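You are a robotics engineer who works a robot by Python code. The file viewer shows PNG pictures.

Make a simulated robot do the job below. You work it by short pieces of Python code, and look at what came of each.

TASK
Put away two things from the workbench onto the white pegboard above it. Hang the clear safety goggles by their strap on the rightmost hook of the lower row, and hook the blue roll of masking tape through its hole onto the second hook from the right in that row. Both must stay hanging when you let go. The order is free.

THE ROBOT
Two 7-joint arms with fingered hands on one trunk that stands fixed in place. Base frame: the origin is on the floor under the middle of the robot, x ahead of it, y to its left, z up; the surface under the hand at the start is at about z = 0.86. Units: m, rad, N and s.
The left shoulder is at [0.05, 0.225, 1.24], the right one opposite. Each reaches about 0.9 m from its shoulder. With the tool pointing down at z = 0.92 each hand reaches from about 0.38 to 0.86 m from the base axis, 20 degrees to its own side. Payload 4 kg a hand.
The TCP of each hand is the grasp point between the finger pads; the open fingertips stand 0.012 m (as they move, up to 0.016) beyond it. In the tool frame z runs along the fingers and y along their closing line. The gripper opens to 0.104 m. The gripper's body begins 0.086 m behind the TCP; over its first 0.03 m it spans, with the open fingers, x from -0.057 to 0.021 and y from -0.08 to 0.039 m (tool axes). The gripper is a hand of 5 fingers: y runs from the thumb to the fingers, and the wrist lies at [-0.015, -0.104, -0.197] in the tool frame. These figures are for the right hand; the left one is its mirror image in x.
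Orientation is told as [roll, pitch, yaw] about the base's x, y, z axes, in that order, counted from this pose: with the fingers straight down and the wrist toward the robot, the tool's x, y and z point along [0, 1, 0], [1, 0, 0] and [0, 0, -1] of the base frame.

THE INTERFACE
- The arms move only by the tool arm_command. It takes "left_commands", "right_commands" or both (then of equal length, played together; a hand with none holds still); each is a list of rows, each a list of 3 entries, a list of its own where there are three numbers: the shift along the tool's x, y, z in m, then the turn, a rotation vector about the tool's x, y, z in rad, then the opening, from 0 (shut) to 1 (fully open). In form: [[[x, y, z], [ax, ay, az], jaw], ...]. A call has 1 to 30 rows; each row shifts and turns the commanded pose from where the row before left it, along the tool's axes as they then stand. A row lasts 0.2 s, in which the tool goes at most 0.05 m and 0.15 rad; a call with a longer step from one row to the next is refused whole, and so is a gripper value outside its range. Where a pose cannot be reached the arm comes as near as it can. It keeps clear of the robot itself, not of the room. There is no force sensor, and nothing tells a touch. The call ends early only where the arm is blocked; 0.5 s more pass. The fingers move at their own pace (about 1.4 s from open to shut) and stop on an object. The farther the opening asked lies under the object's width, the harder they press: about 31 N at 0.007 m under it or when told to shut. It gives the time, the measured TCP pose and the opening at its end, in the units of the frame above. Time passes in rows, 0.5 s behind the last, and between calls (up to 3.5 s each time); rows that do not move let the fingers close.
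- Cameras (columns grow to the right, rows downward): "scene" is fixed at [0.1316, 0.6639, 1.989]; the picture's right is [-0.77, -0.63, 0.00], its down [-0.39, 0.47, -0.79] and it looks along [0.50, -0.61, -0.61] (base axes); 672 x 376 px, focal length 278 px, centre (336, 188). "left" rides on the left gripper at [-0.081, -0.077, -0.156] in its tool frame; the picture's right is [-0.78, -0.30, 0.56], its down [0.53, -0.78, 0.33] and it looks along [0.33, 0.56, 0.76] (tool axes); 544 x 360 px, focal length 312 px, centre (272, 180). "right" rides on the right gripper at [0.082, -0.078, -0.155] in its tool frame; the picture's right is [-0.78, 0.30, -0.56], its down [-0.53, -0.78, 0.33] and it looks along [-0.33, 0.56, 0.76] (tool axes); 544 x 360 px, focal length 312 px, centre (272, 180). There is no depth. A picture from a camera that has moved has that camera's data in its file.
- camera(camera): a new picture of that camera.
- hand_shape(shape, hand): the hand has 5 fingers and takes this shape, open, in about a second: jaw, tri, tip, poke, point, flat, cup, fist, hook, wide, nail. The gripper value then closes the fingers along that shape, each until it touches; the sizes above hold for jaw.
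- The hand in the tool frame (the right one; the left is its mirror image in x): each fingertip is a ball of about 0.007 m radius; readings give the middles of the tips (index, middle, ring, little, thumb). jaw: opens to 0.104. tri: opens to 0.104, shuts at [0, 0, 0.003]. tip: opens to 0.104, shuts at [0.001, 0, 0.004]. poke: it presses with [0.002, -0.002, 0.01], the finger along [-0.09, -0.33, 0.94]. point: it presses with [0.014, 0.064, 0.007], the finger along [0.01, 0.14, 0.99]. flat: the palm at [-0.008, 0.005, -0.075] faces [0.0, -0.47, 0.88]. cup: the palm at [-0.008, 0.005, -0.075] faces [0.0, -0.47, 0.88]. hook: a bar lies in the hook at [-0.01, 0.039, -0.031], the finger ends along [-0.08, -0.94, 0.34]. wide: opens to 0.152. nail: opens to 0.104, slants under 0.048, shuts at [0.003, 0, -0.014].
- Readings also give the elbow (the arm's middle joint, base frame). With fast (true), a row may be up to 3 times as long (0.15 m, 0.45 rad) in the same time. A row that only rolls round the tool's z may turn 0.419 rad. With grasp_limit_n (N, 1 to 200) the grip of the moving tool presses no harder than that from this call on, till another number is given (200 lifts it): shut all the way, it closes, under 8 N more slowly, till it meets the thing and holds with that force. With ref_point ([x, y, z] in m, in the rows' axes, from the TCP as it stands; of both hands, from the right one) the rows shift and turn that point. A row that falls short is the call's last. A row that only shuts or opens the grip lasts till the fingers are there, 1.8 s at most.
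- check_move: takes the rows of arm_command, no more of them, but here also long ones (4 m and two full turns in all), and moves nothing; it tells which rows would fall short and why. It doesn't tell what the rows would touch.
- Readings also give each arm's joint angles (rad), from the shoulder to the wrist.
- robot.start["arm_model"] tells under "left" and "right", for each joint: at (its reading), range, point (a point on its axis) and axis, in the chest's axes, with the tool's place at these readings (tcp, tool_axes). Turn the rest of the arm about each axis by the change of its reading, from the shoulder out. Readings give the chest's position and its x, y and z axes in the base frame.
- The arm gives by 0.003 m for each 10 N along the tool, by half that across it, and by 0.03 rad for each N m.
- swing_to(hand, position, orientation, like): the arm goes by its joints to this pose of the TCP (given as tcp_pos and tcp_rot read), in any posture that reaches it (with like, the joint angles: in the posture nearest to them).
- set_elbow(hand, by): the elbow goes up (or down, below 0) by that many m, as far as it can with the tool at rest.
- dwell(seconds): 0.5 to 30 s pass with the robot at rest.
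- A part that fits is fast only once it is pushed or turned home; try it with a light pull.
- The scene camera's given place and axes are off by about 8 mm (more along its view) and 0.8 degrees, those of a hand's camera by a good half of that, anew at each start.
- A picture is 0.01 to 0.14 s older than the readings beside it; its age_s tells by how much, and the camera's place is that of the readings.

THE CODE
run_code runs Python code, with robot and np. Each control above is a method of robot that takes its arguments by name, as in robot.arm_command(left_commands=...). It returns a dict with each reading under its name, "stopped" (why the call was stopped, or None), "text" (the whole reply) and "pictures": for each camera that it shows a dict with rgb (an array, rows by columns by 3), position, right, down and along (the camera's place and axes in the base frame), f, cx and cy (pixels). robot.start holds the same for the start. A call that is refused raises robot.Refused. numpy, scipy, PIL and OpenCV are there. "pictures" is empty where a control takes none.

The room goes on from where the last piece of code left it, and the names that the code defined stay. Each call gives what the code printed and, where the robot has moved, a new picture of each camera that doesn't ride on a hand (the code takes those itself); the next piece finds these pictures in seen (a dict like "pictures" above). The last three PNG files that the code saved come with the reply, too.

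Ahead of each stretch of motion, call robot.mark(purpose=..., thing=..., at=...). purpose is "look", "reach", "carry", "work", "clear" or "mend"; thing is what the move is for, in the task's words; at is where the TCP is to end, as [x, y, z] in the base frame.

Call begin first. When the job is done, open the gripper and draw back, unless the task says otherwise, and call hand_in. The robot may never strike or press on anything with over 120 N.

Request:
begin()

```text
The code runs in /workdir/runs/start0.
time_s: 0.0
left_tcp_pos: [0.3538, 0.1673, 1.654]
left_tcp_rot: [0.0, -0.003, -0.001]
left_grip_width: 0.1036
left_shape: jaw
left_fingertips: [[-0.006, 0.0585, 0.0025], [0.0107, 0.0594, 0.0045], [0.0282, 0.0602, 0.0001], [0.0432, 0.0569, -0.0191], [-0.0002, -0.0595, 0.0018]]
left_joint angles: [2.932, 0.295, -1.857, 0.777, 2.105, -2.011, 0.503]
left_elbow: [0.1243, 0.3087, 1.5712]
right_tcp_pos: [0.3476, -0.1764, 1.655]
right_tcp_rot: [0.001, -0.003, 0.0]
right_grip_width: 0.1034
right_shape: jaw
right_fingertips: [[0.0059, 0.058, 0.003], [-0.011, 0.0586, 0.0036], [-0.0282, 0.0586, 0.0001], [-0.0428, 0.0573, -0.0195], [0.0004, -0.059, 0.0024]]
right_joint angles: [2.948, 0.319, -1.873, 0.798, 2.115, -2.011, 0.496]
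right_elbow: [0.1237, -0.3157, 1.5723]
chest position: [-0.0011, 0.0006, 1.2384]
chest axes: [[1.0, 0.0, 0.0], [0.0, 1.0, 0.0], [0.0, 0.0, 1.0]]
at 0 s; pictures: scene
```

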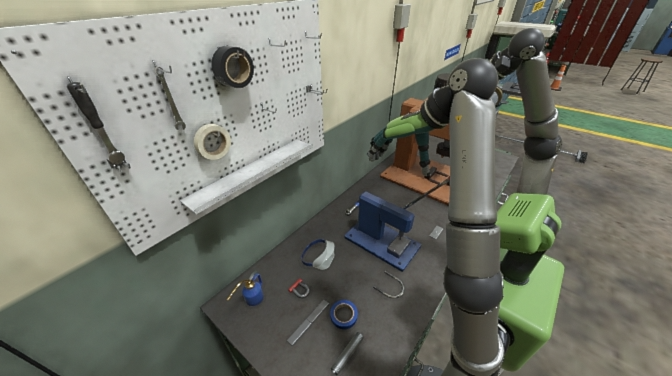

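```python
import numpy as np, json
from PIL import Image
print(robot.start.keys())
print(robot.start["arm_model"])
P={}
for c in ["scene","left","right"]:
    r=robot.camera(camera=c)
    p=r["pictures"][c]
    P[c]=p
    print(c,{k:v for k,v in p.items() if k!='rgb'})
    im=Image.fromarray(p['rgb'])
    im.resize((im.width*2,im.height*2),Image.LANCZOS).save(f"{c}0.png")
```

```text
dict_keys(['stopped', 'text', 'time_s', 'left_tcp_pos', 'left_tcp_rot', 'left_grip_width', 'left_shape', 'left_fingertips', 'left_joint angles', 'left_elbow', 'right_tcp_pos', 'right_tcp_rot', 'right_grip_width', 'right_shape', 'right_fingertips', 'right_joint angles', 'right_elbow', 'chest position', 'chest axes', 'pictures', 'arm_model'])
{'left': {'at': [2.93215, 0.29566, -1.85703, 0.77737, 2.10557, -2.0101, 0.50318], 'range': [[-1.15192, 2.96706], [-0.40143, 2.56563], [-2.56563, 2.56563], [0.03491, 2.51327], [-2.86234, 2.86234], [-2.00713, 2.00713], [-3.00197, 3.00197]], 'point': [[0.05, 0.155, 0.0], [0.05, 0.225, 0.0], [0.0709, 0.2556, 0.0983], [0.1263, 0.3086, 0.3318], [0.164, 0.2797, 0.4282], [0.2485, 0.1819, 0.6117], [0.2816, 0.1819, 0.5678]], 'axis': [[0.0, -1.0, 0.0], [-0.9782, 0.0, 0.2079], [-0.1989, -0.2913, -0.9357], [0.9213, 0.2701, -0.2799], [-0.3762, 0.436, -0.8175], [-0.3846, -0.8762, -0.2904], [-0.603, 0.0003, 0.7977]], 'slides': [False, False, False, False, False, False, False], 'tcp': [0.3532, 0.1668, 0.4146], 'tool_axes': [[-0.0001, 1.0, -0.0004], [1.0, 0.0001, 0.0015], [0.0015, -0.0004, -1.0]]}, 'right': {'at': [2.94786, 0.3187, -1.87221, 0.79779, 2.11464, -2.0101, 0.49602], 'range': [[-1.15192, 2.96706], [-0.40143, 2.56563], [-2.56563, 2.56563], [0.03491, 2.51327], [-2.86234, 2.86234], [-2.00713, 2.00713], [-3.00197, 3.00197]], 'point': [[0.05, -0.155, 0.0], [0.05, -0.225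, 0.0], [0.0692, -0.2579, 0.0978], [0.121, -0.3165, 0.3309], [0.1585, -0.2883, 0.4275], [0.2432, -0.1917, 0.6115], [0.2765, -0.1917, 0.5677]], 'axis': [[0.0, -1.0, 0.0], [0.9813, 0.0, -0.1925], [0.1828, -0.3134, 0.9319], [-0.9192, 0.2819, 0.2751], [0.3773, 0.4303, 0.82], [0.3791, -0.8797, 0.2872], [0.6042, 0.0003, -0.7968]], 'slides': [False, False, False, False, False, False, False], 'tcp': [0.3483, -0.1766, 0.4146], 'tool_axes': [[0.0001, 1.0, 0.0005], [1.0, -0.0001, 0.003], [0.003, 0.0005, -1.0]]}}
scene {'position': array([0.1316, 0.6639, 1.989 ]), 'right': array([-0.7736, -0.6337,  0.    ]), 'down': array([-0.3872,  0.4727, -0.7916]), 'along': array([ 0.5016, -0.6123, -0.6111]), 'f': 278.4, 'cx': 336.0, 'cy': 188.0, 'age_s': 0.11}
left {'position': array([0.2753, 0.0866, 1.8101]), 'right': array([-0.2969, -0.7759, -0.5567]), 'down': array([-0.776 ,  0.5358, -0.3328]), 'along': array([ 0.5565,  0.3331, -0.7611]), 'f': 311.8, 'cx': 272.0, 'cy': 180.0, 'age_s': 0.133}
right {'position': array([ 0.2706, -0.094 ,  1.8101]), 'right': array([ 0.2947, -0.7769,  0.5564]), 'down': array([-0.7759, -0.5343, -0.3351]), 'along': array([ 0.5577, -0.3329, -0.7603]), 'f': 311.8, 'cx': 272.0, 'cy': 180.0, 'age_s': 0.121}
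at 0 s; pictures: scene0.png, left0.png, right0.png
```

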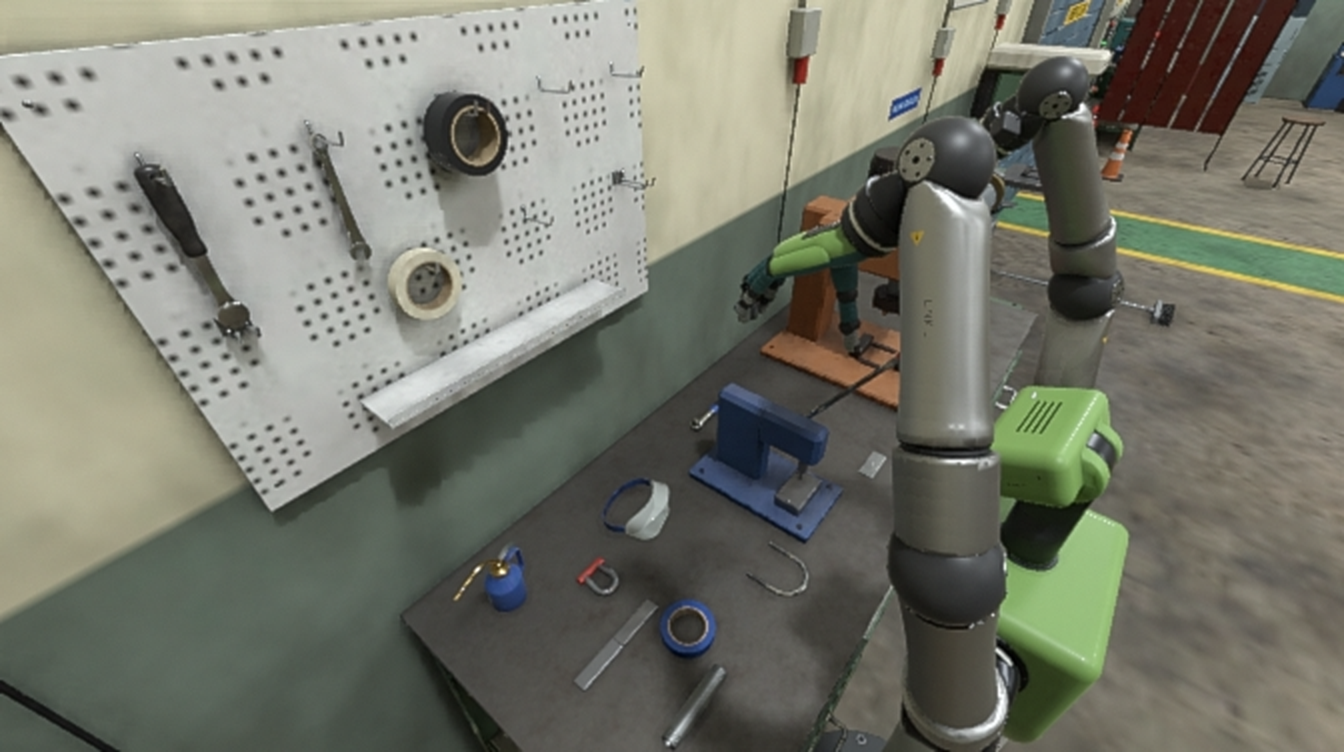

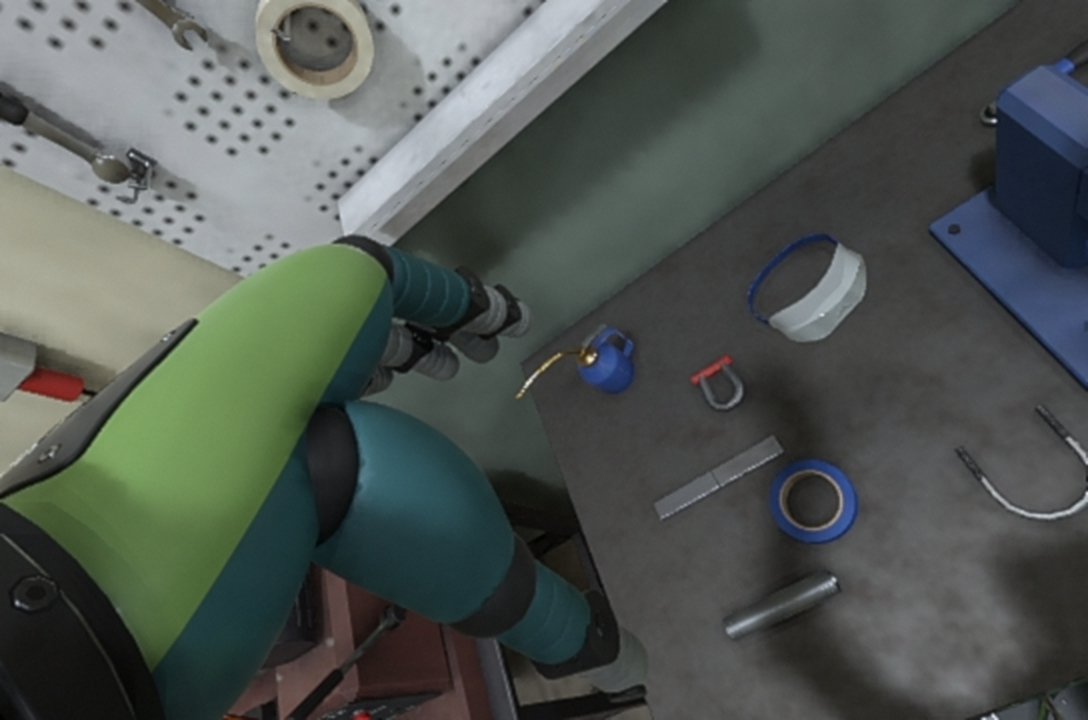

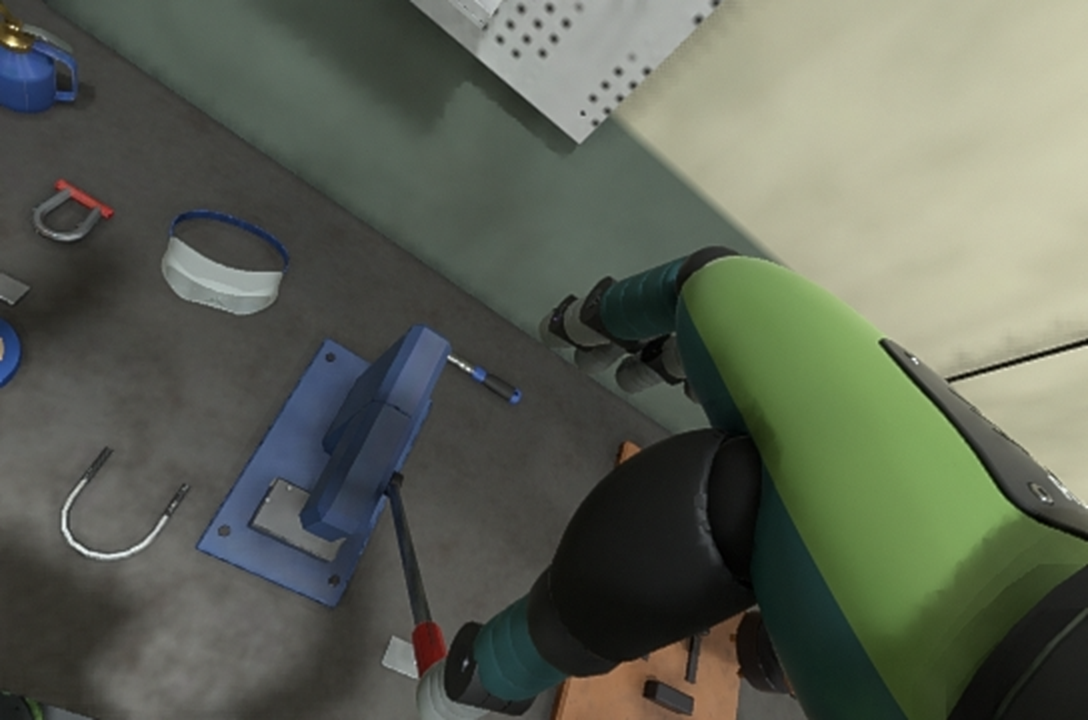

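```python
def crop(p,box,s,name,grid=10):
    from PIL import ImageDraw
    im=Image.fromarray(p['rgb'] if isinstance(p,dict) else p).crop(box)
    im=im.resize((im.width*s,im.height*s),Image.BICUBIC)
    d=ImageDraw.Draw(im)
    x0,y0,x1,y1=box
    for x in range((x0//grid+1)*grid,x1,grid):
        d.line([((x-x0+.5)*s,0),((x-x0+.5)*s,6)],fill=(255,255,0)); d.text(((x-x0+.5)*s-8,8),str(x),fill=(255,0,0))
    for y in range((y0//grid+1)*grid,y1,grid):
        d.line([(0,(y-y0+.5)*s),(6,(y-y0+.5)*s)],fill=(255,255,0)); d.text((8,(y-y0+.5)*s-5),str(y),fill=(255,0,0))
    im.save(name); return im
def ray(p,u,v):
    d=np.array(p['along'])+np.array(p['right'])*(u-p['cx'])/p['f']+np.array(p['down'])*(v-p['cy'])/p['f']
    return np.array(p['position']),d/np.linalg.norm(d)
def proj(p,X):
    d=np.array(X)-p['position']; z=d@p['along']
    return np.array([p['cx']+p['f']*(d@p['right'])/z,p['cy']+p['f']*(d@p['down'])/z]).T
def onplane(p,u,v,ax,val):
    o,d=ray(p,u,v); t=(val-o[ax])/d[ax]; return o+t*d
def tri(obs):
    A=np.zeros((3,3));b=np.zeros(3)
    for p,u,v in obs:
        o,d=ray(p,u,v);M=np.eye(3)-np.outer(d,d);A+=M;b+=M@o
    X=np.linalg.solve(A,b)
    return X,[np.round(proj(p,X)-[u,v],1) for p,u,v in obs]
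np.set_printoptions(precision=4,suppress=True)
crop(P['scene'],(180,10,340,170),7,'a.png')
crop(P['scene'],(270,220,390,340),9,'b.png')
crop(P['left'],(350,100,460,290),6,'c.png')
```

```text
at 0 s; pictures: a.png, b.png, c.png
```

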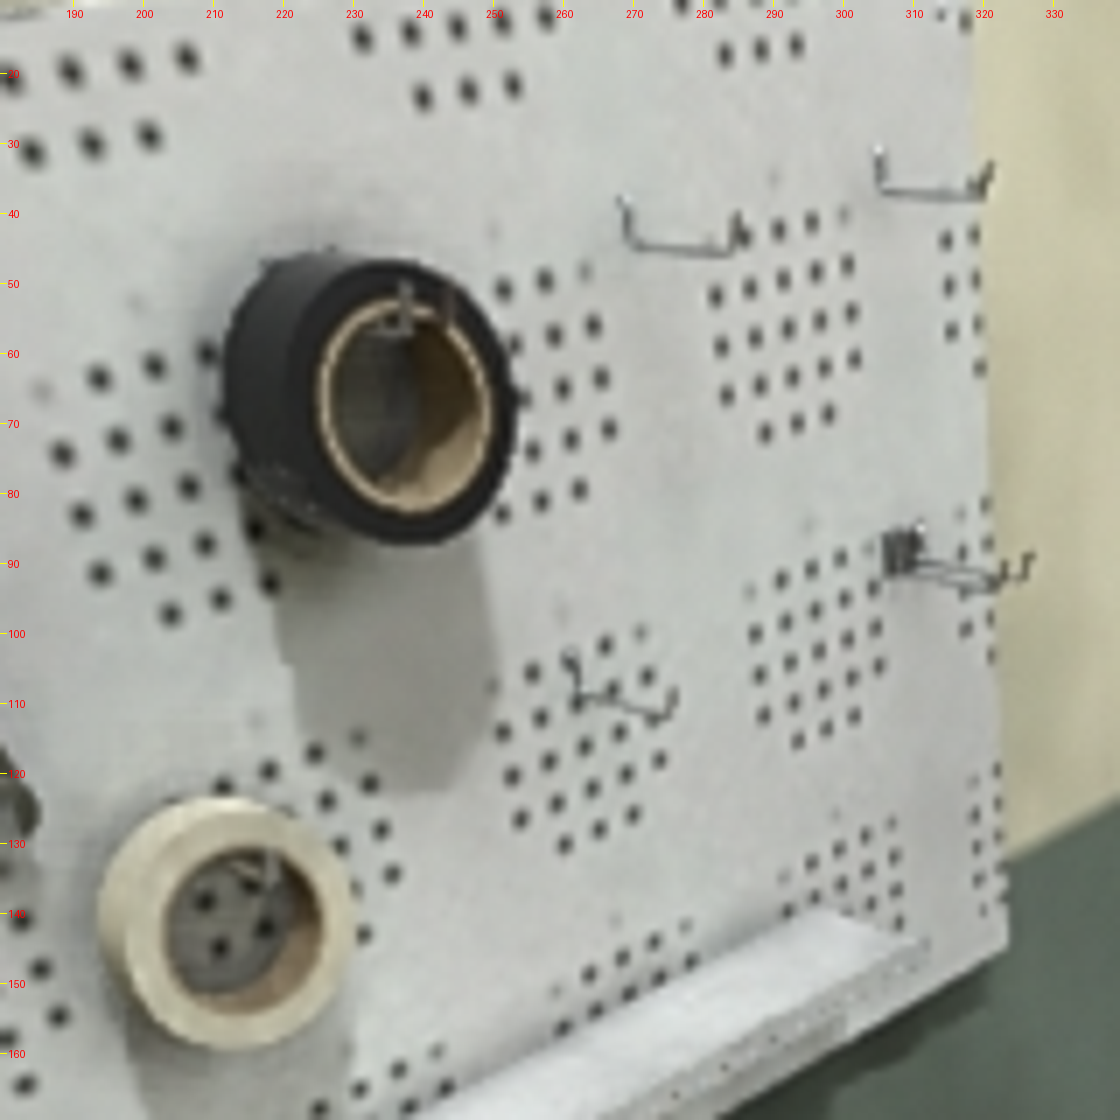

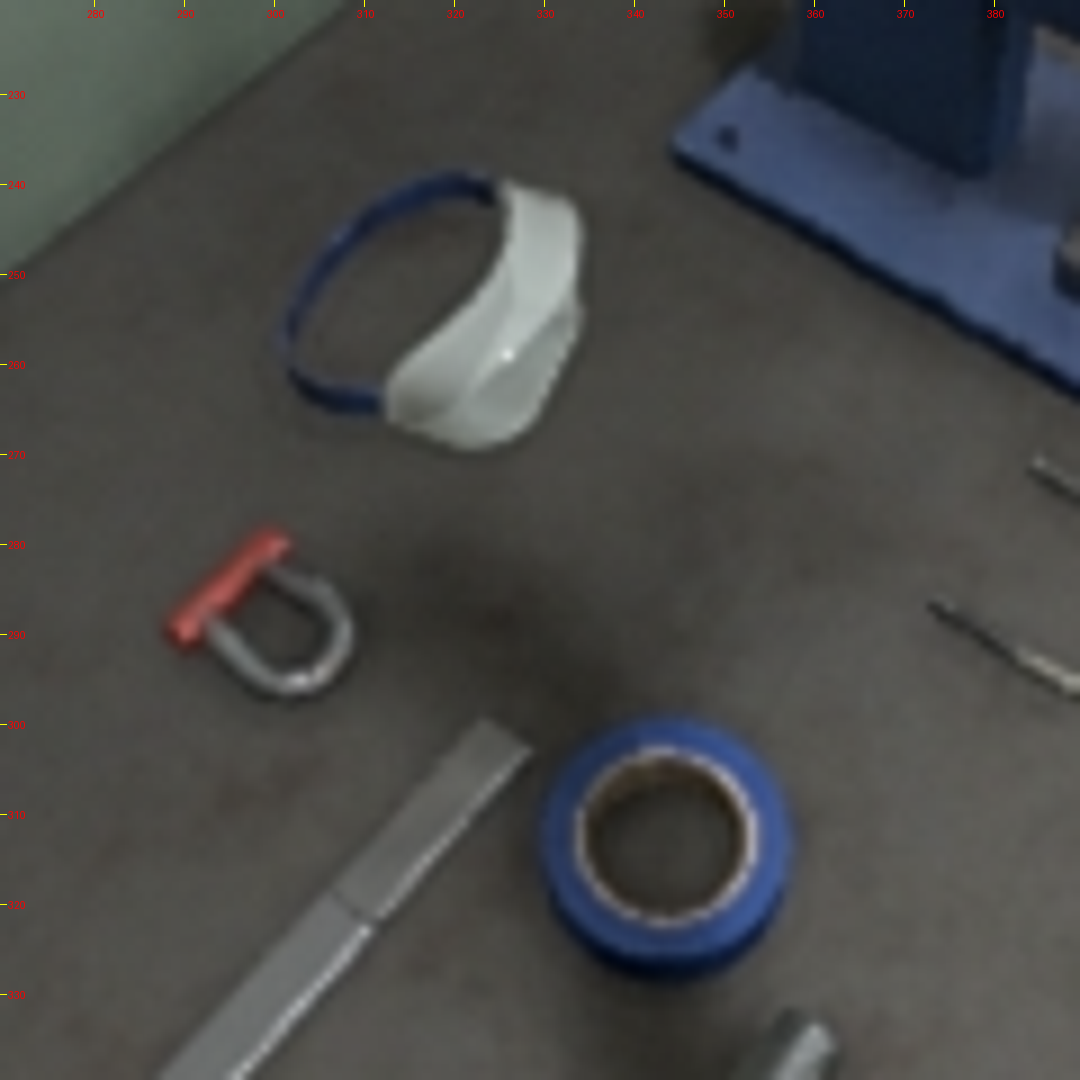

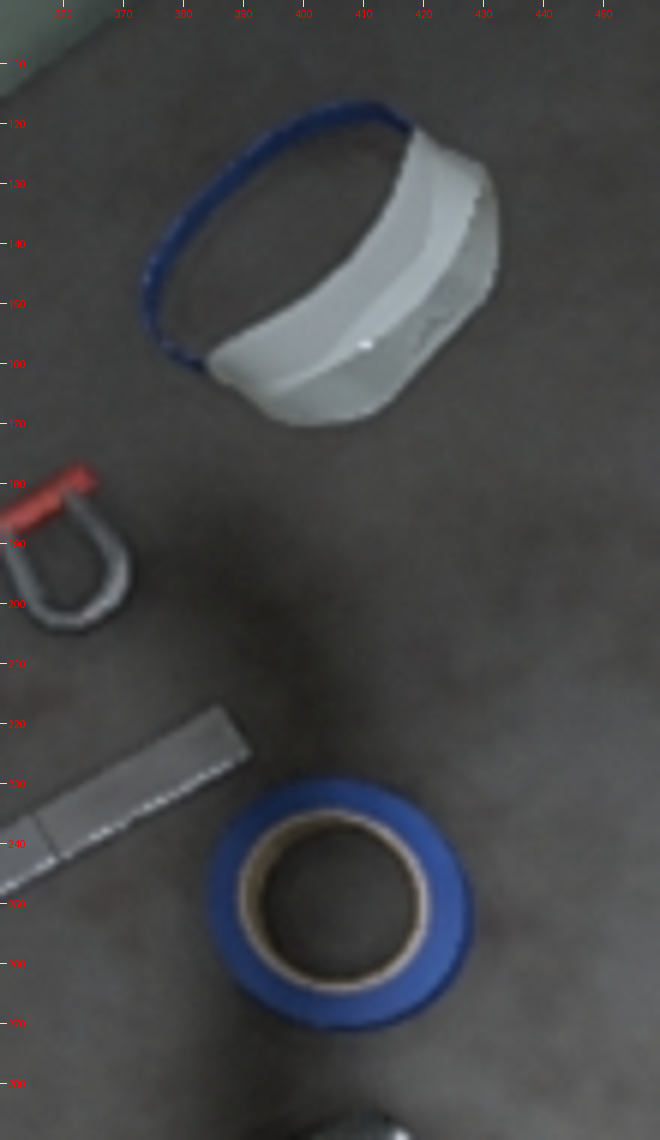

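```python
def avg(c,n=6):
    ps=[robot.camera(camera=c)["pictures"][c] for _ in range(n)]
    p=dict(ps[-1]); st=np.array([q['rgb'].astype(float) for q in ps])
    print(c,'noise',st.std(0).mean())
    p['rgb']=st.mean(0).round().astype(np.uint8); return p
for c in ['scene','left','right']: P[c]=avg(c)
P0=dict(P)
crop(P['right'],(0,0,200,170),6,'a.png')
crop(P['scene'],(250,70,335,125),14,'b.png',5)
crop(P['right'],(190,0,380,90),6,'c.png')
```

```text
scene noise 0.6636951738976904
left noise 3.145375643760157
right noise 4.741043385179499
at 0 s; pictures: a.png, b.png, c.png
```

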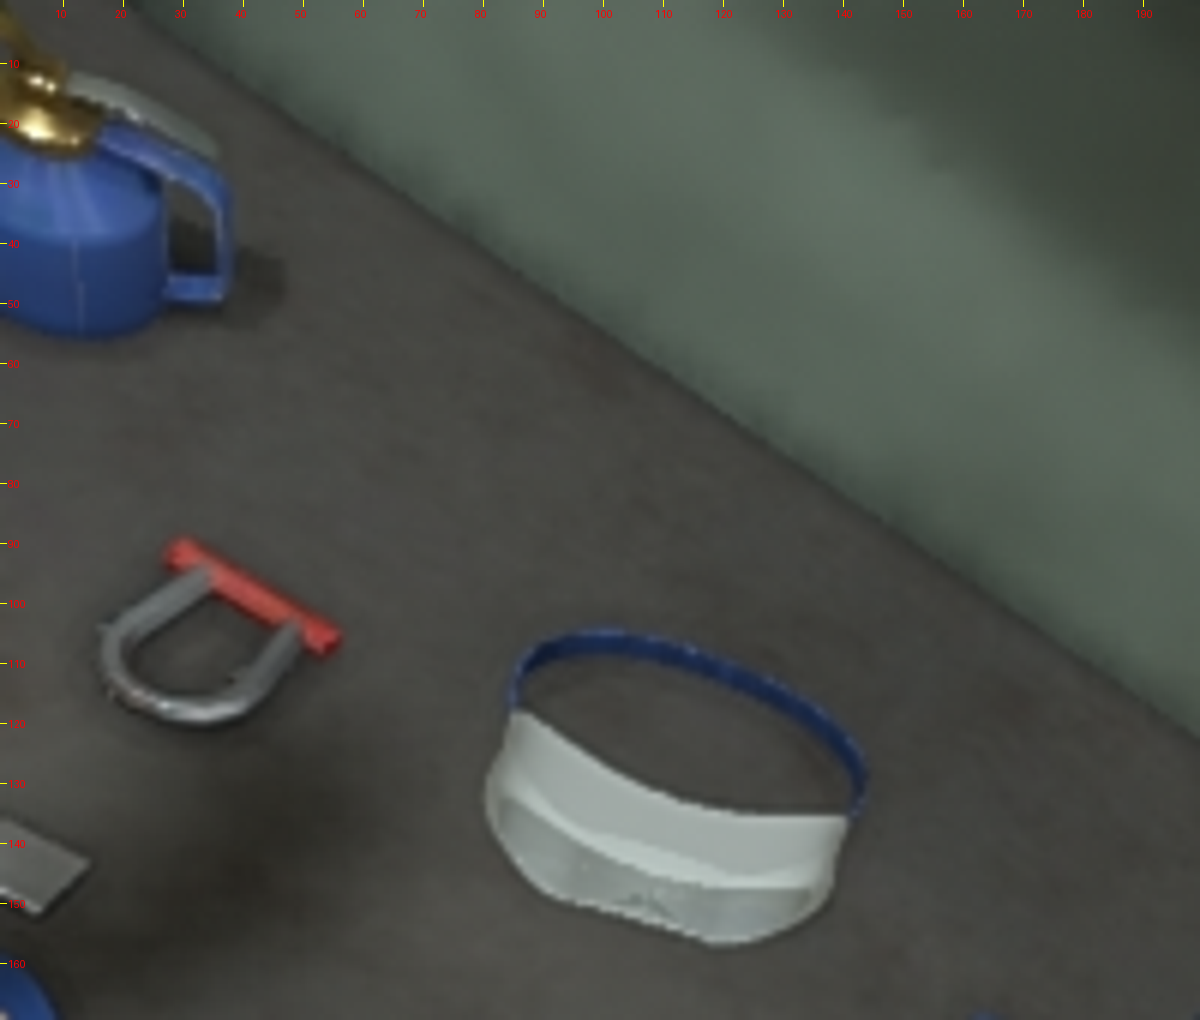

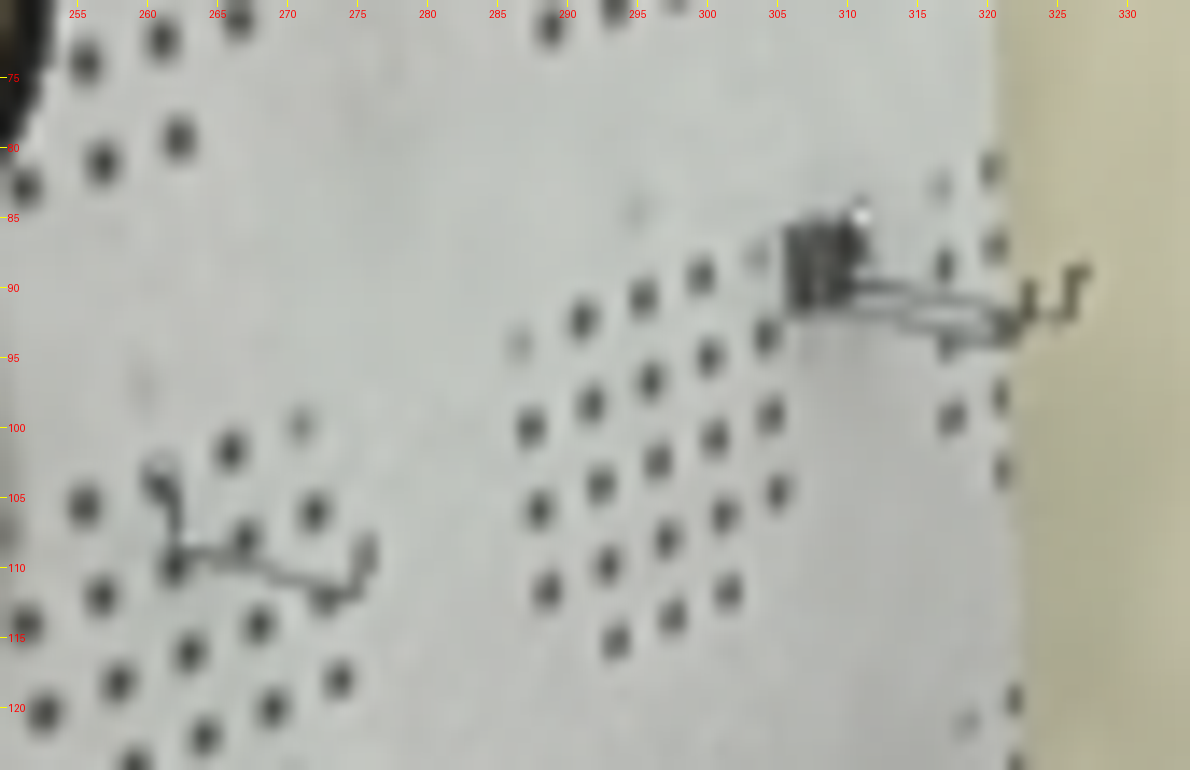

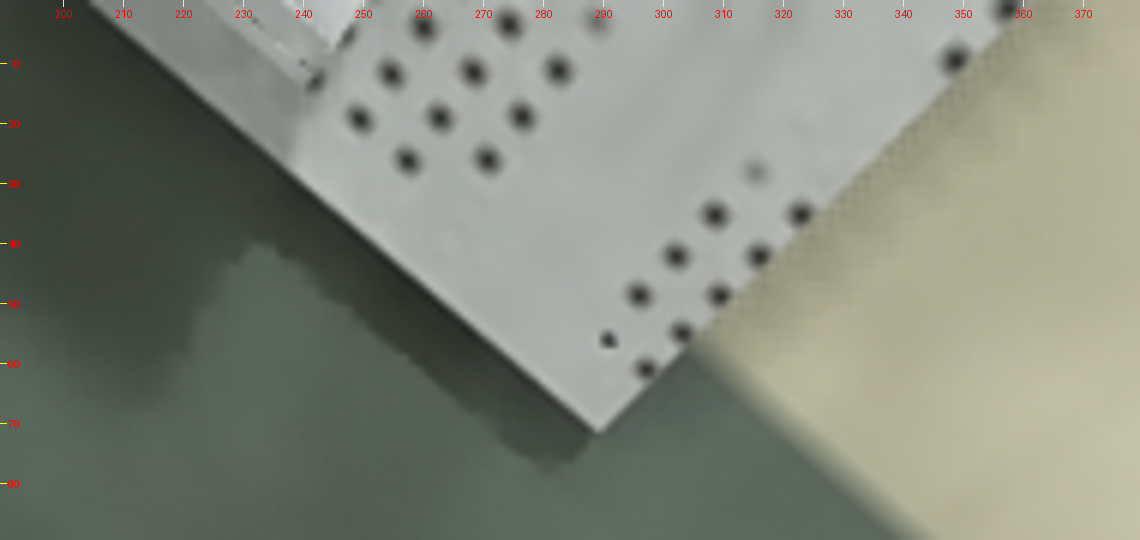

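```python
crop(P['scene'],(330,180,450,310),9,'a.png')
crop(P['left'],(440,20,544,280),5,'b.png')
crop(P['right'],(20,150,270,350),5,'c.png')
```

```text
at 0 s; pictures: a.png, b.png, c.png
```

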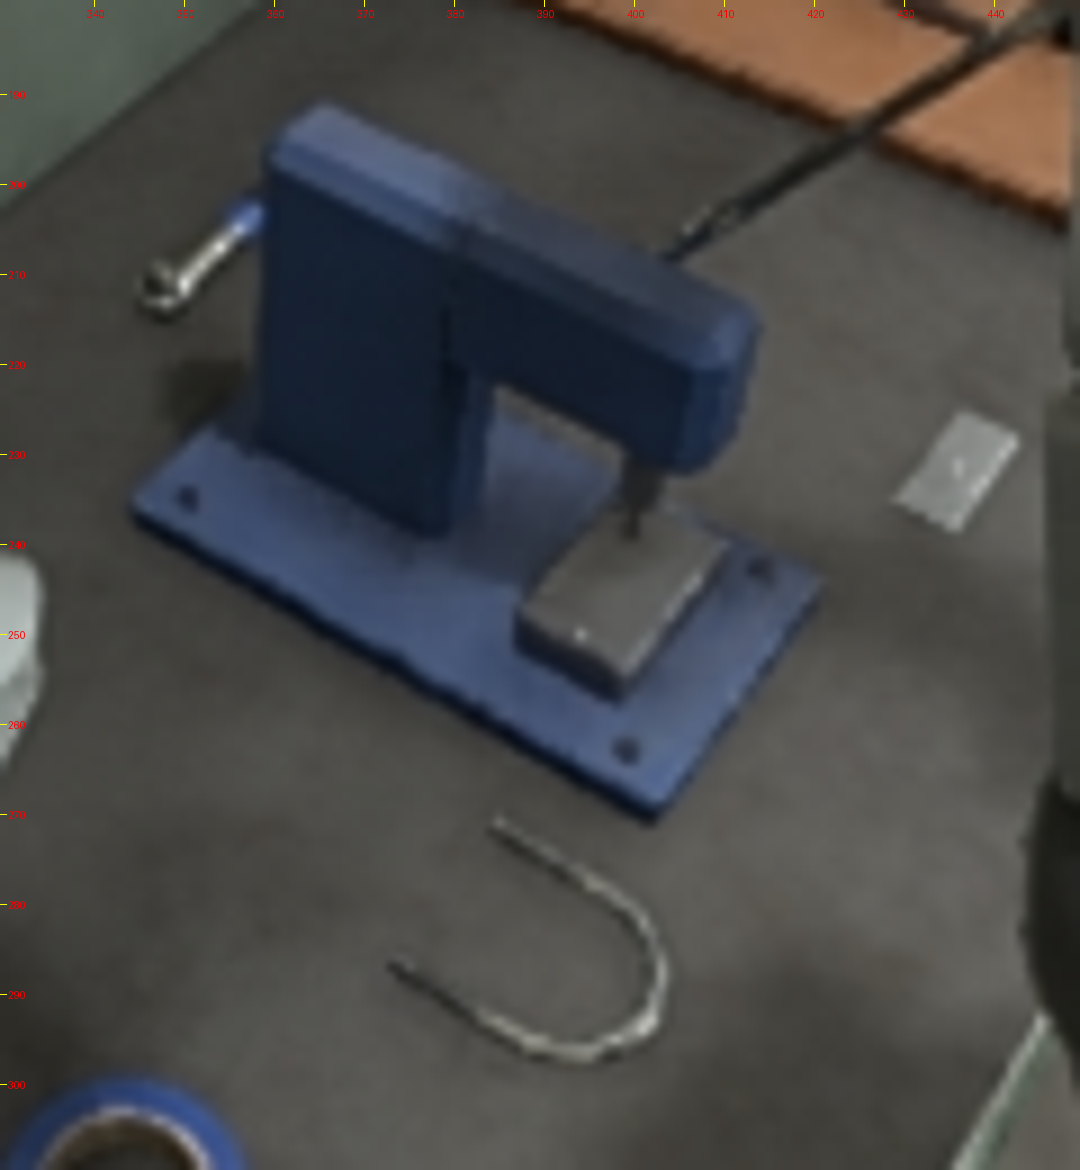

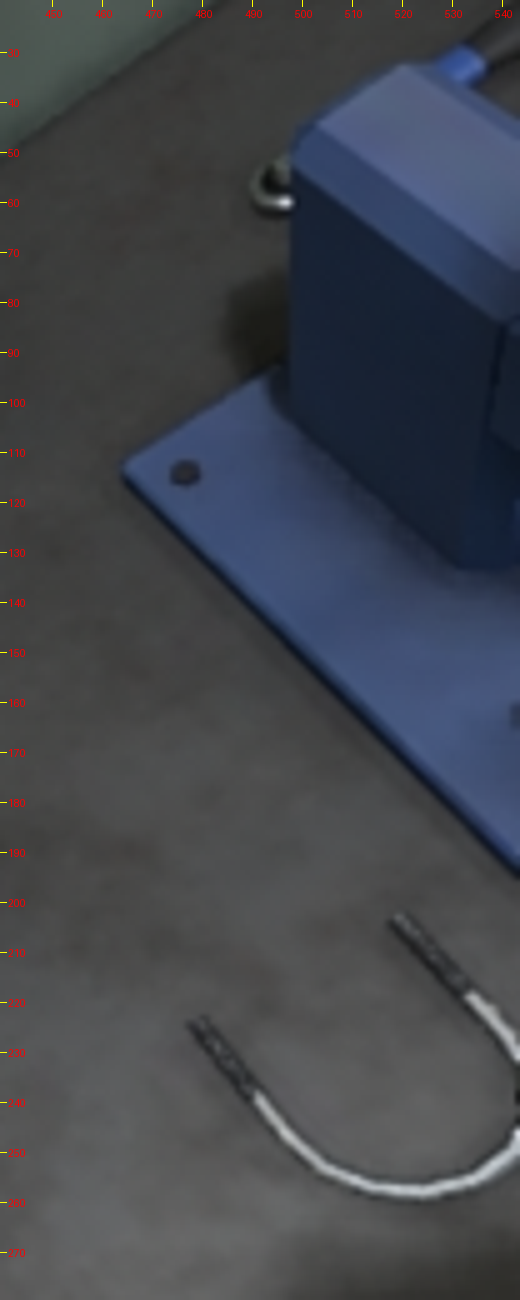

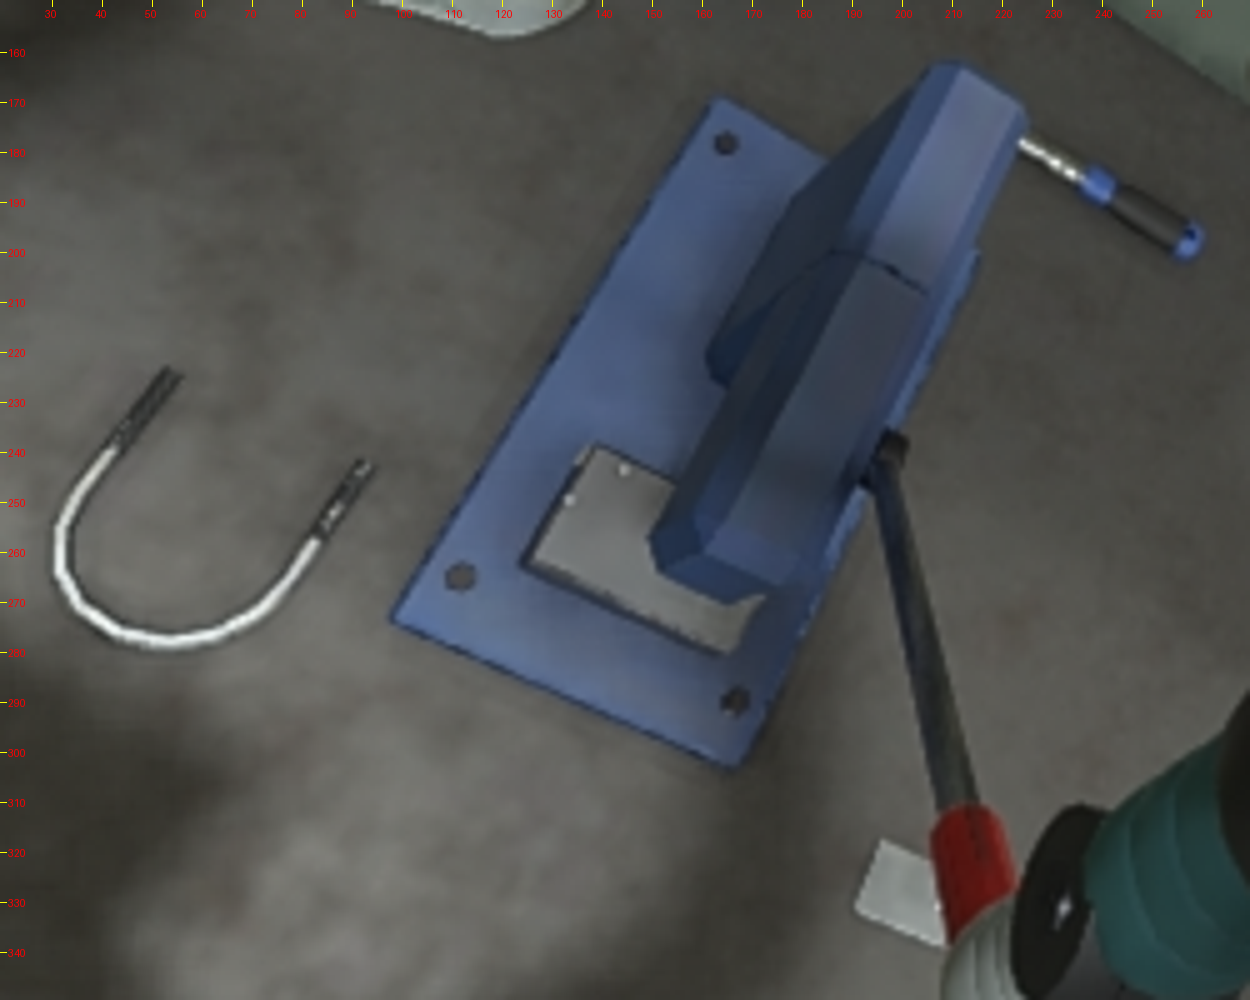

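```python
crop(P['scene'],(90,110,250,260),7,'a.png')
crop(P['left'],(30,0,280,150),5,'b.png')
crop(P['scene'],(195,260,375,376),6,'c.png')
```

```text
at 0 s; pictures: a.png, b.png, c.png
```

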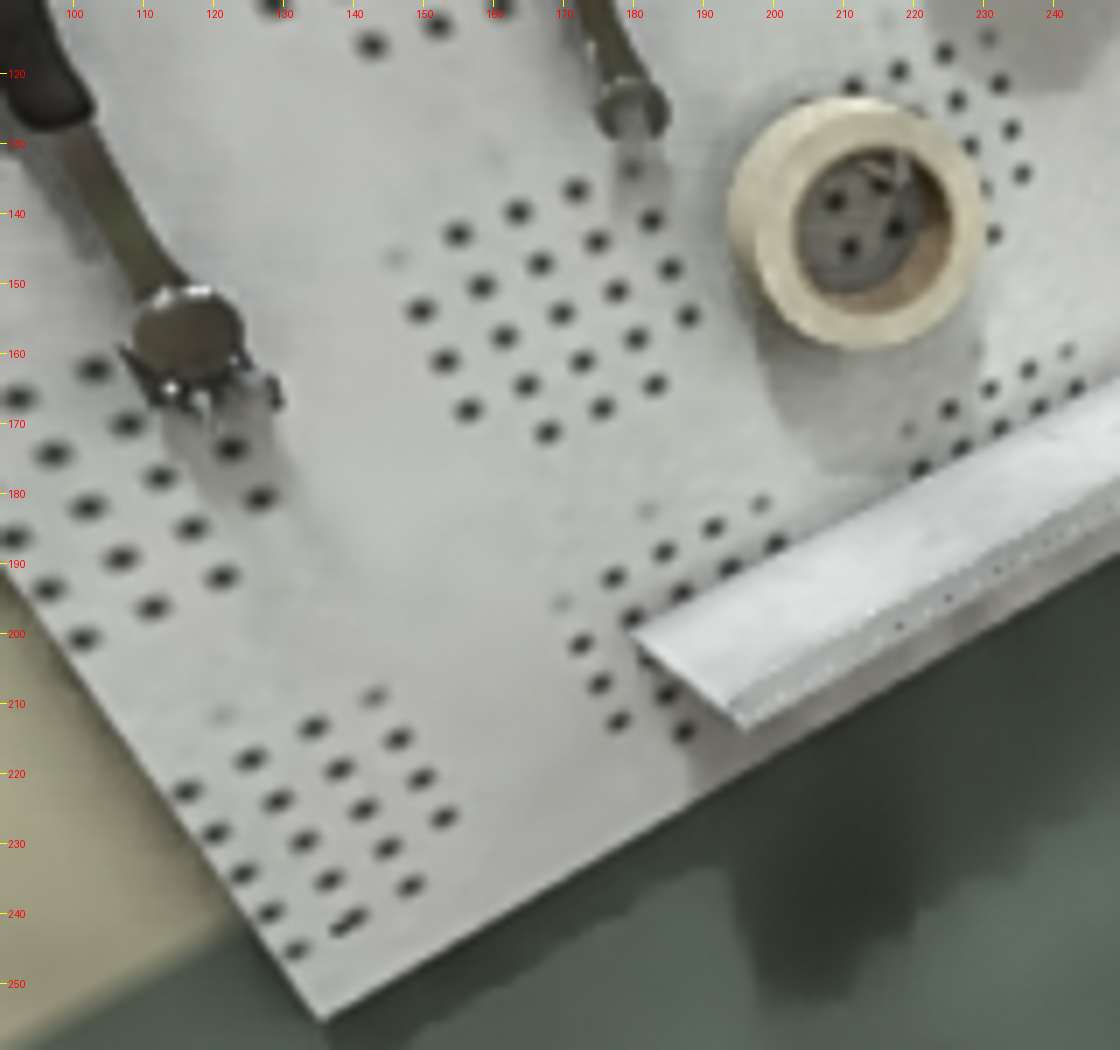

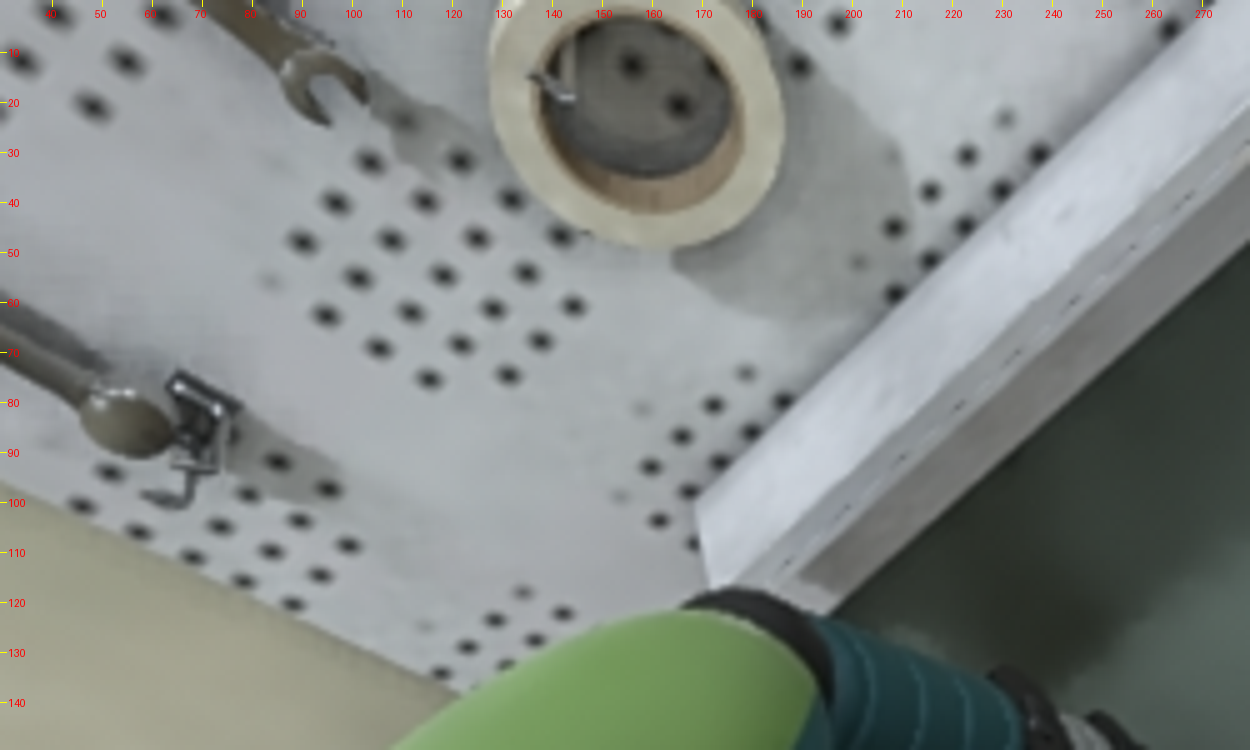

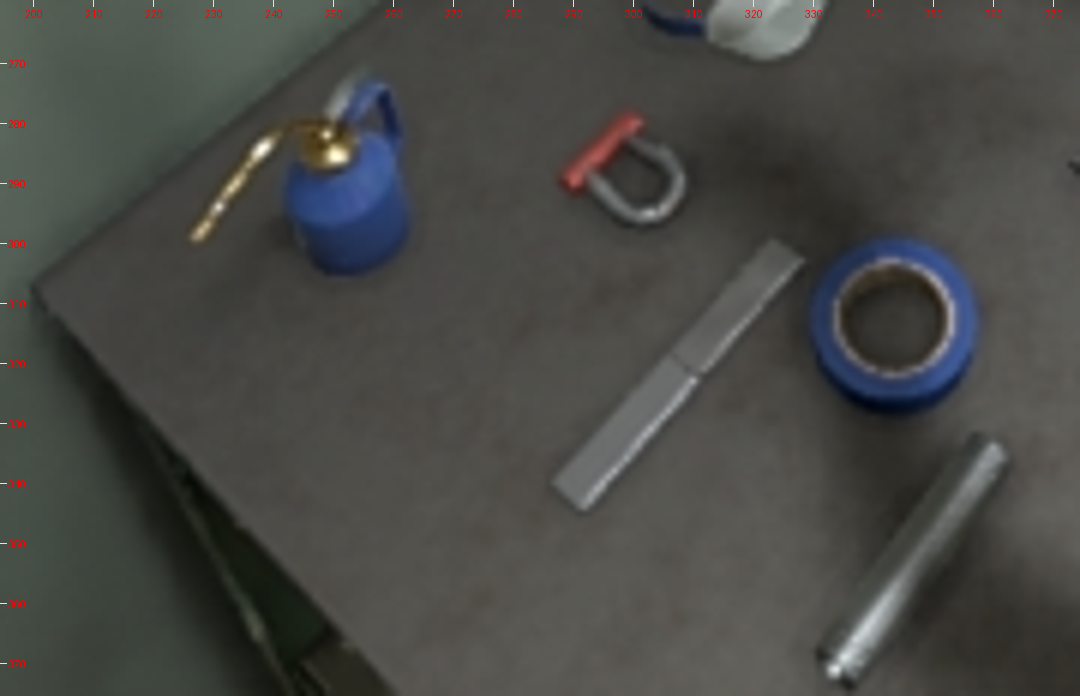

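```python
from scipy.spatial.transform import Rotation as Rot
from scipy.optimize import least_squares
def Z(x0,y0,s): return lambda a,b:(x0+a/s,y0+b/s)
sA=Z(330,180,9);lB=Z(440,20,5);rC=Z(20,150,5);sC=Z(195,260,6);lF=Z(350,100,6);rA=Z(0,0,6);sB=Z(90,110,7);lH=Z(30,0,5);sH=Z(180,10,7);rH=Z(190,0,6)
pts={}
pts['h1']={'scene':sA(188,498),'left':lB(185,473),'right':rC(726,143)}
pts['h2']={'scene':sA(626,749),'right':rC(460,577)}
pts['h3']={'scene':sA(760,571),'right':rC(735,701)}
pts['u1']={'scene':sA(390,964),'left':lB(194,1020),'right':rC(174,371)}
pts['u2']={'scene':sA(493,820),'left':lB(397,916),'right':rC(366,462)}
pts['p1']={'scene':sA(893,500),'right':rC(883,839)}
pts['p2']={'scene':sA(955,532),'right':rC(853,908)}
pts['f1']={'scene':sC(774,238),'left':lF(219,706),'right':rA(90,862)}
pts['f2']={'scene':sC(805,260),'left':lF(251,752),'right':rA(38,913)}
pts['f3']={'scene':sC(551,484),'left':(327,251.5)}
pts['f4']={'scene':sC(583,511),'left':(331.3,260)}
pts['spout']={'scene':sC(196,238),'left':(259.2,198.5)}
hs=[((458,234),(302,242)),((518,212),(336,202)),((576,191),(370,162)),((421,310),(326,315)),((651,219),(460,161)),((468,410),(430,379)),((688,316),(562,236)),((548,432),(508,375)),((655,385),(573,306)),((613,577),(651,467)),((713,527),(713,405)),((950,409),(894,228)),((1029,370),(967,155))]
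for i,(a,b) in enumerate(hs): pts[f'b{i}']={'scene':sB(*a),'left':lH(*b)}
hs=[((975,815),(715,215)),((977,847),(676,256)),((979,879),(639,295)),((984,909),(608,340)),((1008,947),(598,433))]
for i,(a,b) in enumerate(hs): pts[f'br{i}']={'scene':sH(*a),'right':rH(*b)}
for k,v in pts.items():
    X,e=tri([(P0[c],*uv) for c,uv in v.items()]); print(k,X,e)
```

```text
h1 [ 0.7094 -0.1564  0.9117] [array([-0.9, -1. ]), array([1.7, 3.3]), array([ 0.9, -0.6])]
h2 [ 0.4216 -0.1579  0.9115] [array([-0.4, -0.2]), array([-0.4,  0.8])]
h3 [ 0.4238 -0.3138  0.9101] [array([-0.4, -0.2]), array([-0.4,  0.8])]
u1 [0.462  0.0062 0.8811] [array([-1.3, -1.2]), array([1.6, 4.2]), array([ 1.9, -0.5])]
u2 [ 0.4621 -0.0919  0.891 ] [array([-0.9, -0.9]), array([1.8, 4.1]), array([ 1.9, -1.1])]
p1 [ 0.3942 -0.4304  0.8907] [array([-0.5, -0.2]), array([-0.4,  1.1])]
p2 [ 0.3563 -0.4302  0.89  ] [array([-0.7, -0.2]), array([-0.4,  1.3])]
f1 [0.5902 0.1929 0.8863] [array([-1.1, -1.3]), array([0.9, 3.3]), array([ 1.8, -0.1])]
f2 [0.562  0.1917 0.8868] [array([-1.1, -1.3]), array([0.9, 3.7]), array([ 2.3, -0.3])]
f3 [0.5955 0.4057 0.8697] [array([-1.4, -1.3]), array([1.4, 1.9])]
f4 [0.5662 0.4042 0.8698] [array([-1.2, -1.1]), array([1.2, 1.6])]
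spout [0.7952 0.4846 1.0465] [array([-0.9, -1.1]), array([1. , 1.4])]
b0 [0.9582 0.4487 1.616 ] [array([-0.3, -0.9]), array([1. , 1.1])]
b1 [0.9589 0.4249 1.6158] [array([-0.3, -0.9]), array([1. , 1.2])]
b2 [0.9587 0.4013 1.6159] [array([-0.3, -0.9]), array([1. , 1.3])]
b3 [0.9584 0.4723 1.5919] [array([-0.3, -0.9]), array([0.9, 1.1])]
b4 [0.959  0.3773 1.5926] [array([-0.3, -0.8]), array([0.9, 1.1])]
b5 [0.9591 0.4722 1.5439] [array([-0.4, -0.9]), array([0.9, 1. ])]
b6 [0.9594 0.377  1.5446] [array([-0.3, -0.8]), array([0.9, 1.1])]
b7 [0.9583 0.4482 1.5209] [array([-0.4, -0.9]), array([0.9, 1.1])]
b8 [0.9585 0.4008 1.5212] [array([-0.4, -1. ]), array([1. , 1.3])]
b9 [0.9591 0.448  1.4413] [array([-0.4, -0.9]), array([0.9, 1.1])]
b10 [0.9586 0.4003 1.4423] [array([-0.4, -1. ]), array([0.9, 1.2])]
b11 [0.9581 0.2739 1.4437] [array([-0.4, -0.9]), array([0.9, 1.4])]
b12 [0.9585 0.2266 1.444 ] [array([-0.4, -1. ]), array([1. , 1.7])]
br0 [ 0.9599 -0.2233  1.4194] [array([-0., -0.]), array([-0.1,  0.1])]
br1 [ 0.9589 -0.223   1.3963] [array([-0., -0.]), array([-0.1,  0. ])]
br2 [ 0.9581 -0.2227  1.3729] [array([-0., -0.]), array([-0.1,  0.1])]
br3 [ 0.9574 -0.226   1.3486] [array([-0.,  0.]), array([-0.,  0.])]
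br4 [ 0.959  -0.251   1.3084] [array([-0.1, -0.1]), array([-0.2,  0.2])]
at 0 s; pictures: none, as the robot has not moved
```

```python
def camR(p): return np.array([p['right'],p['down'],p['along']]).T
def adj(p,d):
    # d: 3 shift (cam axes), 3 rotvec (cam axes)
    R=camR(p); U,_,Vt=np.linalg.svd(R); R=U@Vt
    q=dict(p); q['position']=np.array(p['position'])+R@d[:3]
    R2=R@Rot.from_rotvec(d[3:6]).as_matrix()
    q['right'],q['down'],q['along']=R2.T
    return q
names=list(pts)
cams=['scene','left','right']
X0=np.array([tri([(P0[c],*uv) for c,uv in pts[k].items()])[0] for k in names])
sig={'scene':np.array([.005,.005,.010,.008,.008,.008]),'left':np.array([.003,.003,.005,.005,.005,.005]),'right':np.array([.003,.003,.005,.005,.005,.005])}
def res(x):
    D={c:x[6*i:6*i+6] for i,c in enumerate(cams)}
    Q={c:adj(P0[c],D[c]) for c in cams}
    bx,byaw,tz=x[18:21]; X=x[21:].reshape(-1,3); r=[]
    for c in cams: r+=list(D[c]/sig[c])
    for k,Xk in zip(names,X):
        for c,uv in pts[k].items(): r+=list((proj(Q[c],Xk)-uv)/(0.25 if k[0] in 'bh' else 0.5))
        if k[0]=='b': r.append((Xk[0]-bx-byaw*Xk[1])/0.0005)
        if k[0] in 'fp': r.append((Xk[2]-tz-0.003)/0.002)
        if k[0]=='u': r.append((Xk[2]-tz-0.005)/0.002)
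    r.append(byaw/0.02); r.append((tz-0.86)/0.01)
    return np.array(r)
s=least_squares(res,np.r_[np.zeros(18),.958,0,.86,X0.ravel()],x_scale=0.01)
print(s.cost,s.x[:18].reshape(3,6),s.x[18:21])
cov=np.linalg.inv(s.jac.T@s.jac); print(np.sqrt(np.diag(cov))[:21])
for k,X in zip(names,s.x[21:].reshape(-1,3)): print(k,X)
D={c:s.x[6*i:6*i+6] for i,c in enumerate(cams)}
Q0={c:adj(P0[c],D[c]) for c in cams}
```

```text
8.634399848960257 [[-0.0012  0.0007 -0.0013  0.0004 -0.0067  0.0028]
 [ 0.0003  0.0017 -0.0026 -0.004   0.0005  0.0059]
 [ 0.001  -0.0008  0.0041  0.0009  0.0049 -0.0012]] [ 0.9744 -0.0136  0.8645]
[0.004  0.004  0.0059 0.0036 0.0033 0.0037 0.0026 0.0027 0.0031 0.0033
 0.0033 0.0032 0.0027 0.0027 0.0032 0.0038 0.0037 0.0034 0.0067 0.0059
 0.0078]
h1 [ 0.7218 -0.162   0.8904]
h2 [ 0.4327 -0.1645  0.8927]
h3 [ 0.4354 -0.3241  0.8895]
u1 [0.4671 0.005  0.8684]
u2 [ 0.4682 -0.0956  0.8703]
p1 [ 0.4061 -0.4441  0.8676]
p2 [ 0.3675 -0.4435  0.8675]
f1 [0.599  0.1947 0.8679]
f2 [0.57   0.1937 0.8683]
f3 [0.5968 0.4118 0.8671]
f4 [0.5671 0.4101 0.8673]
spout [0.8001 0.4911 1.0406]
b0 [0.9682 0.4534 1.6139]
b1 [0.9686 0.4293 1.6137]
b2 [0.9689 0.4054 1.6136]
b3 [0.9679 0.4773 1.5897]
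b4 [0.9692 0.3812 1.5897]
b5 [0.968  0.4773 1.5413]
b6 [0.9693 0.381  1.5411]
b7 [0.9682 0.4533 1.5175]
b8 [0.9688 0.4053 1.5174]
b9 [0.9683 0.4532 1.4371]
b10 [0.9688 0.4051 1.4374]
b11 [0.9705 0.2769 1.4371]
b12 [0.9713 0.2287 1.4373]
br0 [ 0.9776 -0.2293  1.4125]
br1 [ 0.9775 -0.2293  1.3884]
br2 [ 0.9775 -0.2293  1.3642]
br3 [ 0.9775 -0.233   1.3388]
br4 [ 0.978  -0.2581  1.2993]
at 0 s; pictures: none, as the robot has not moved
```

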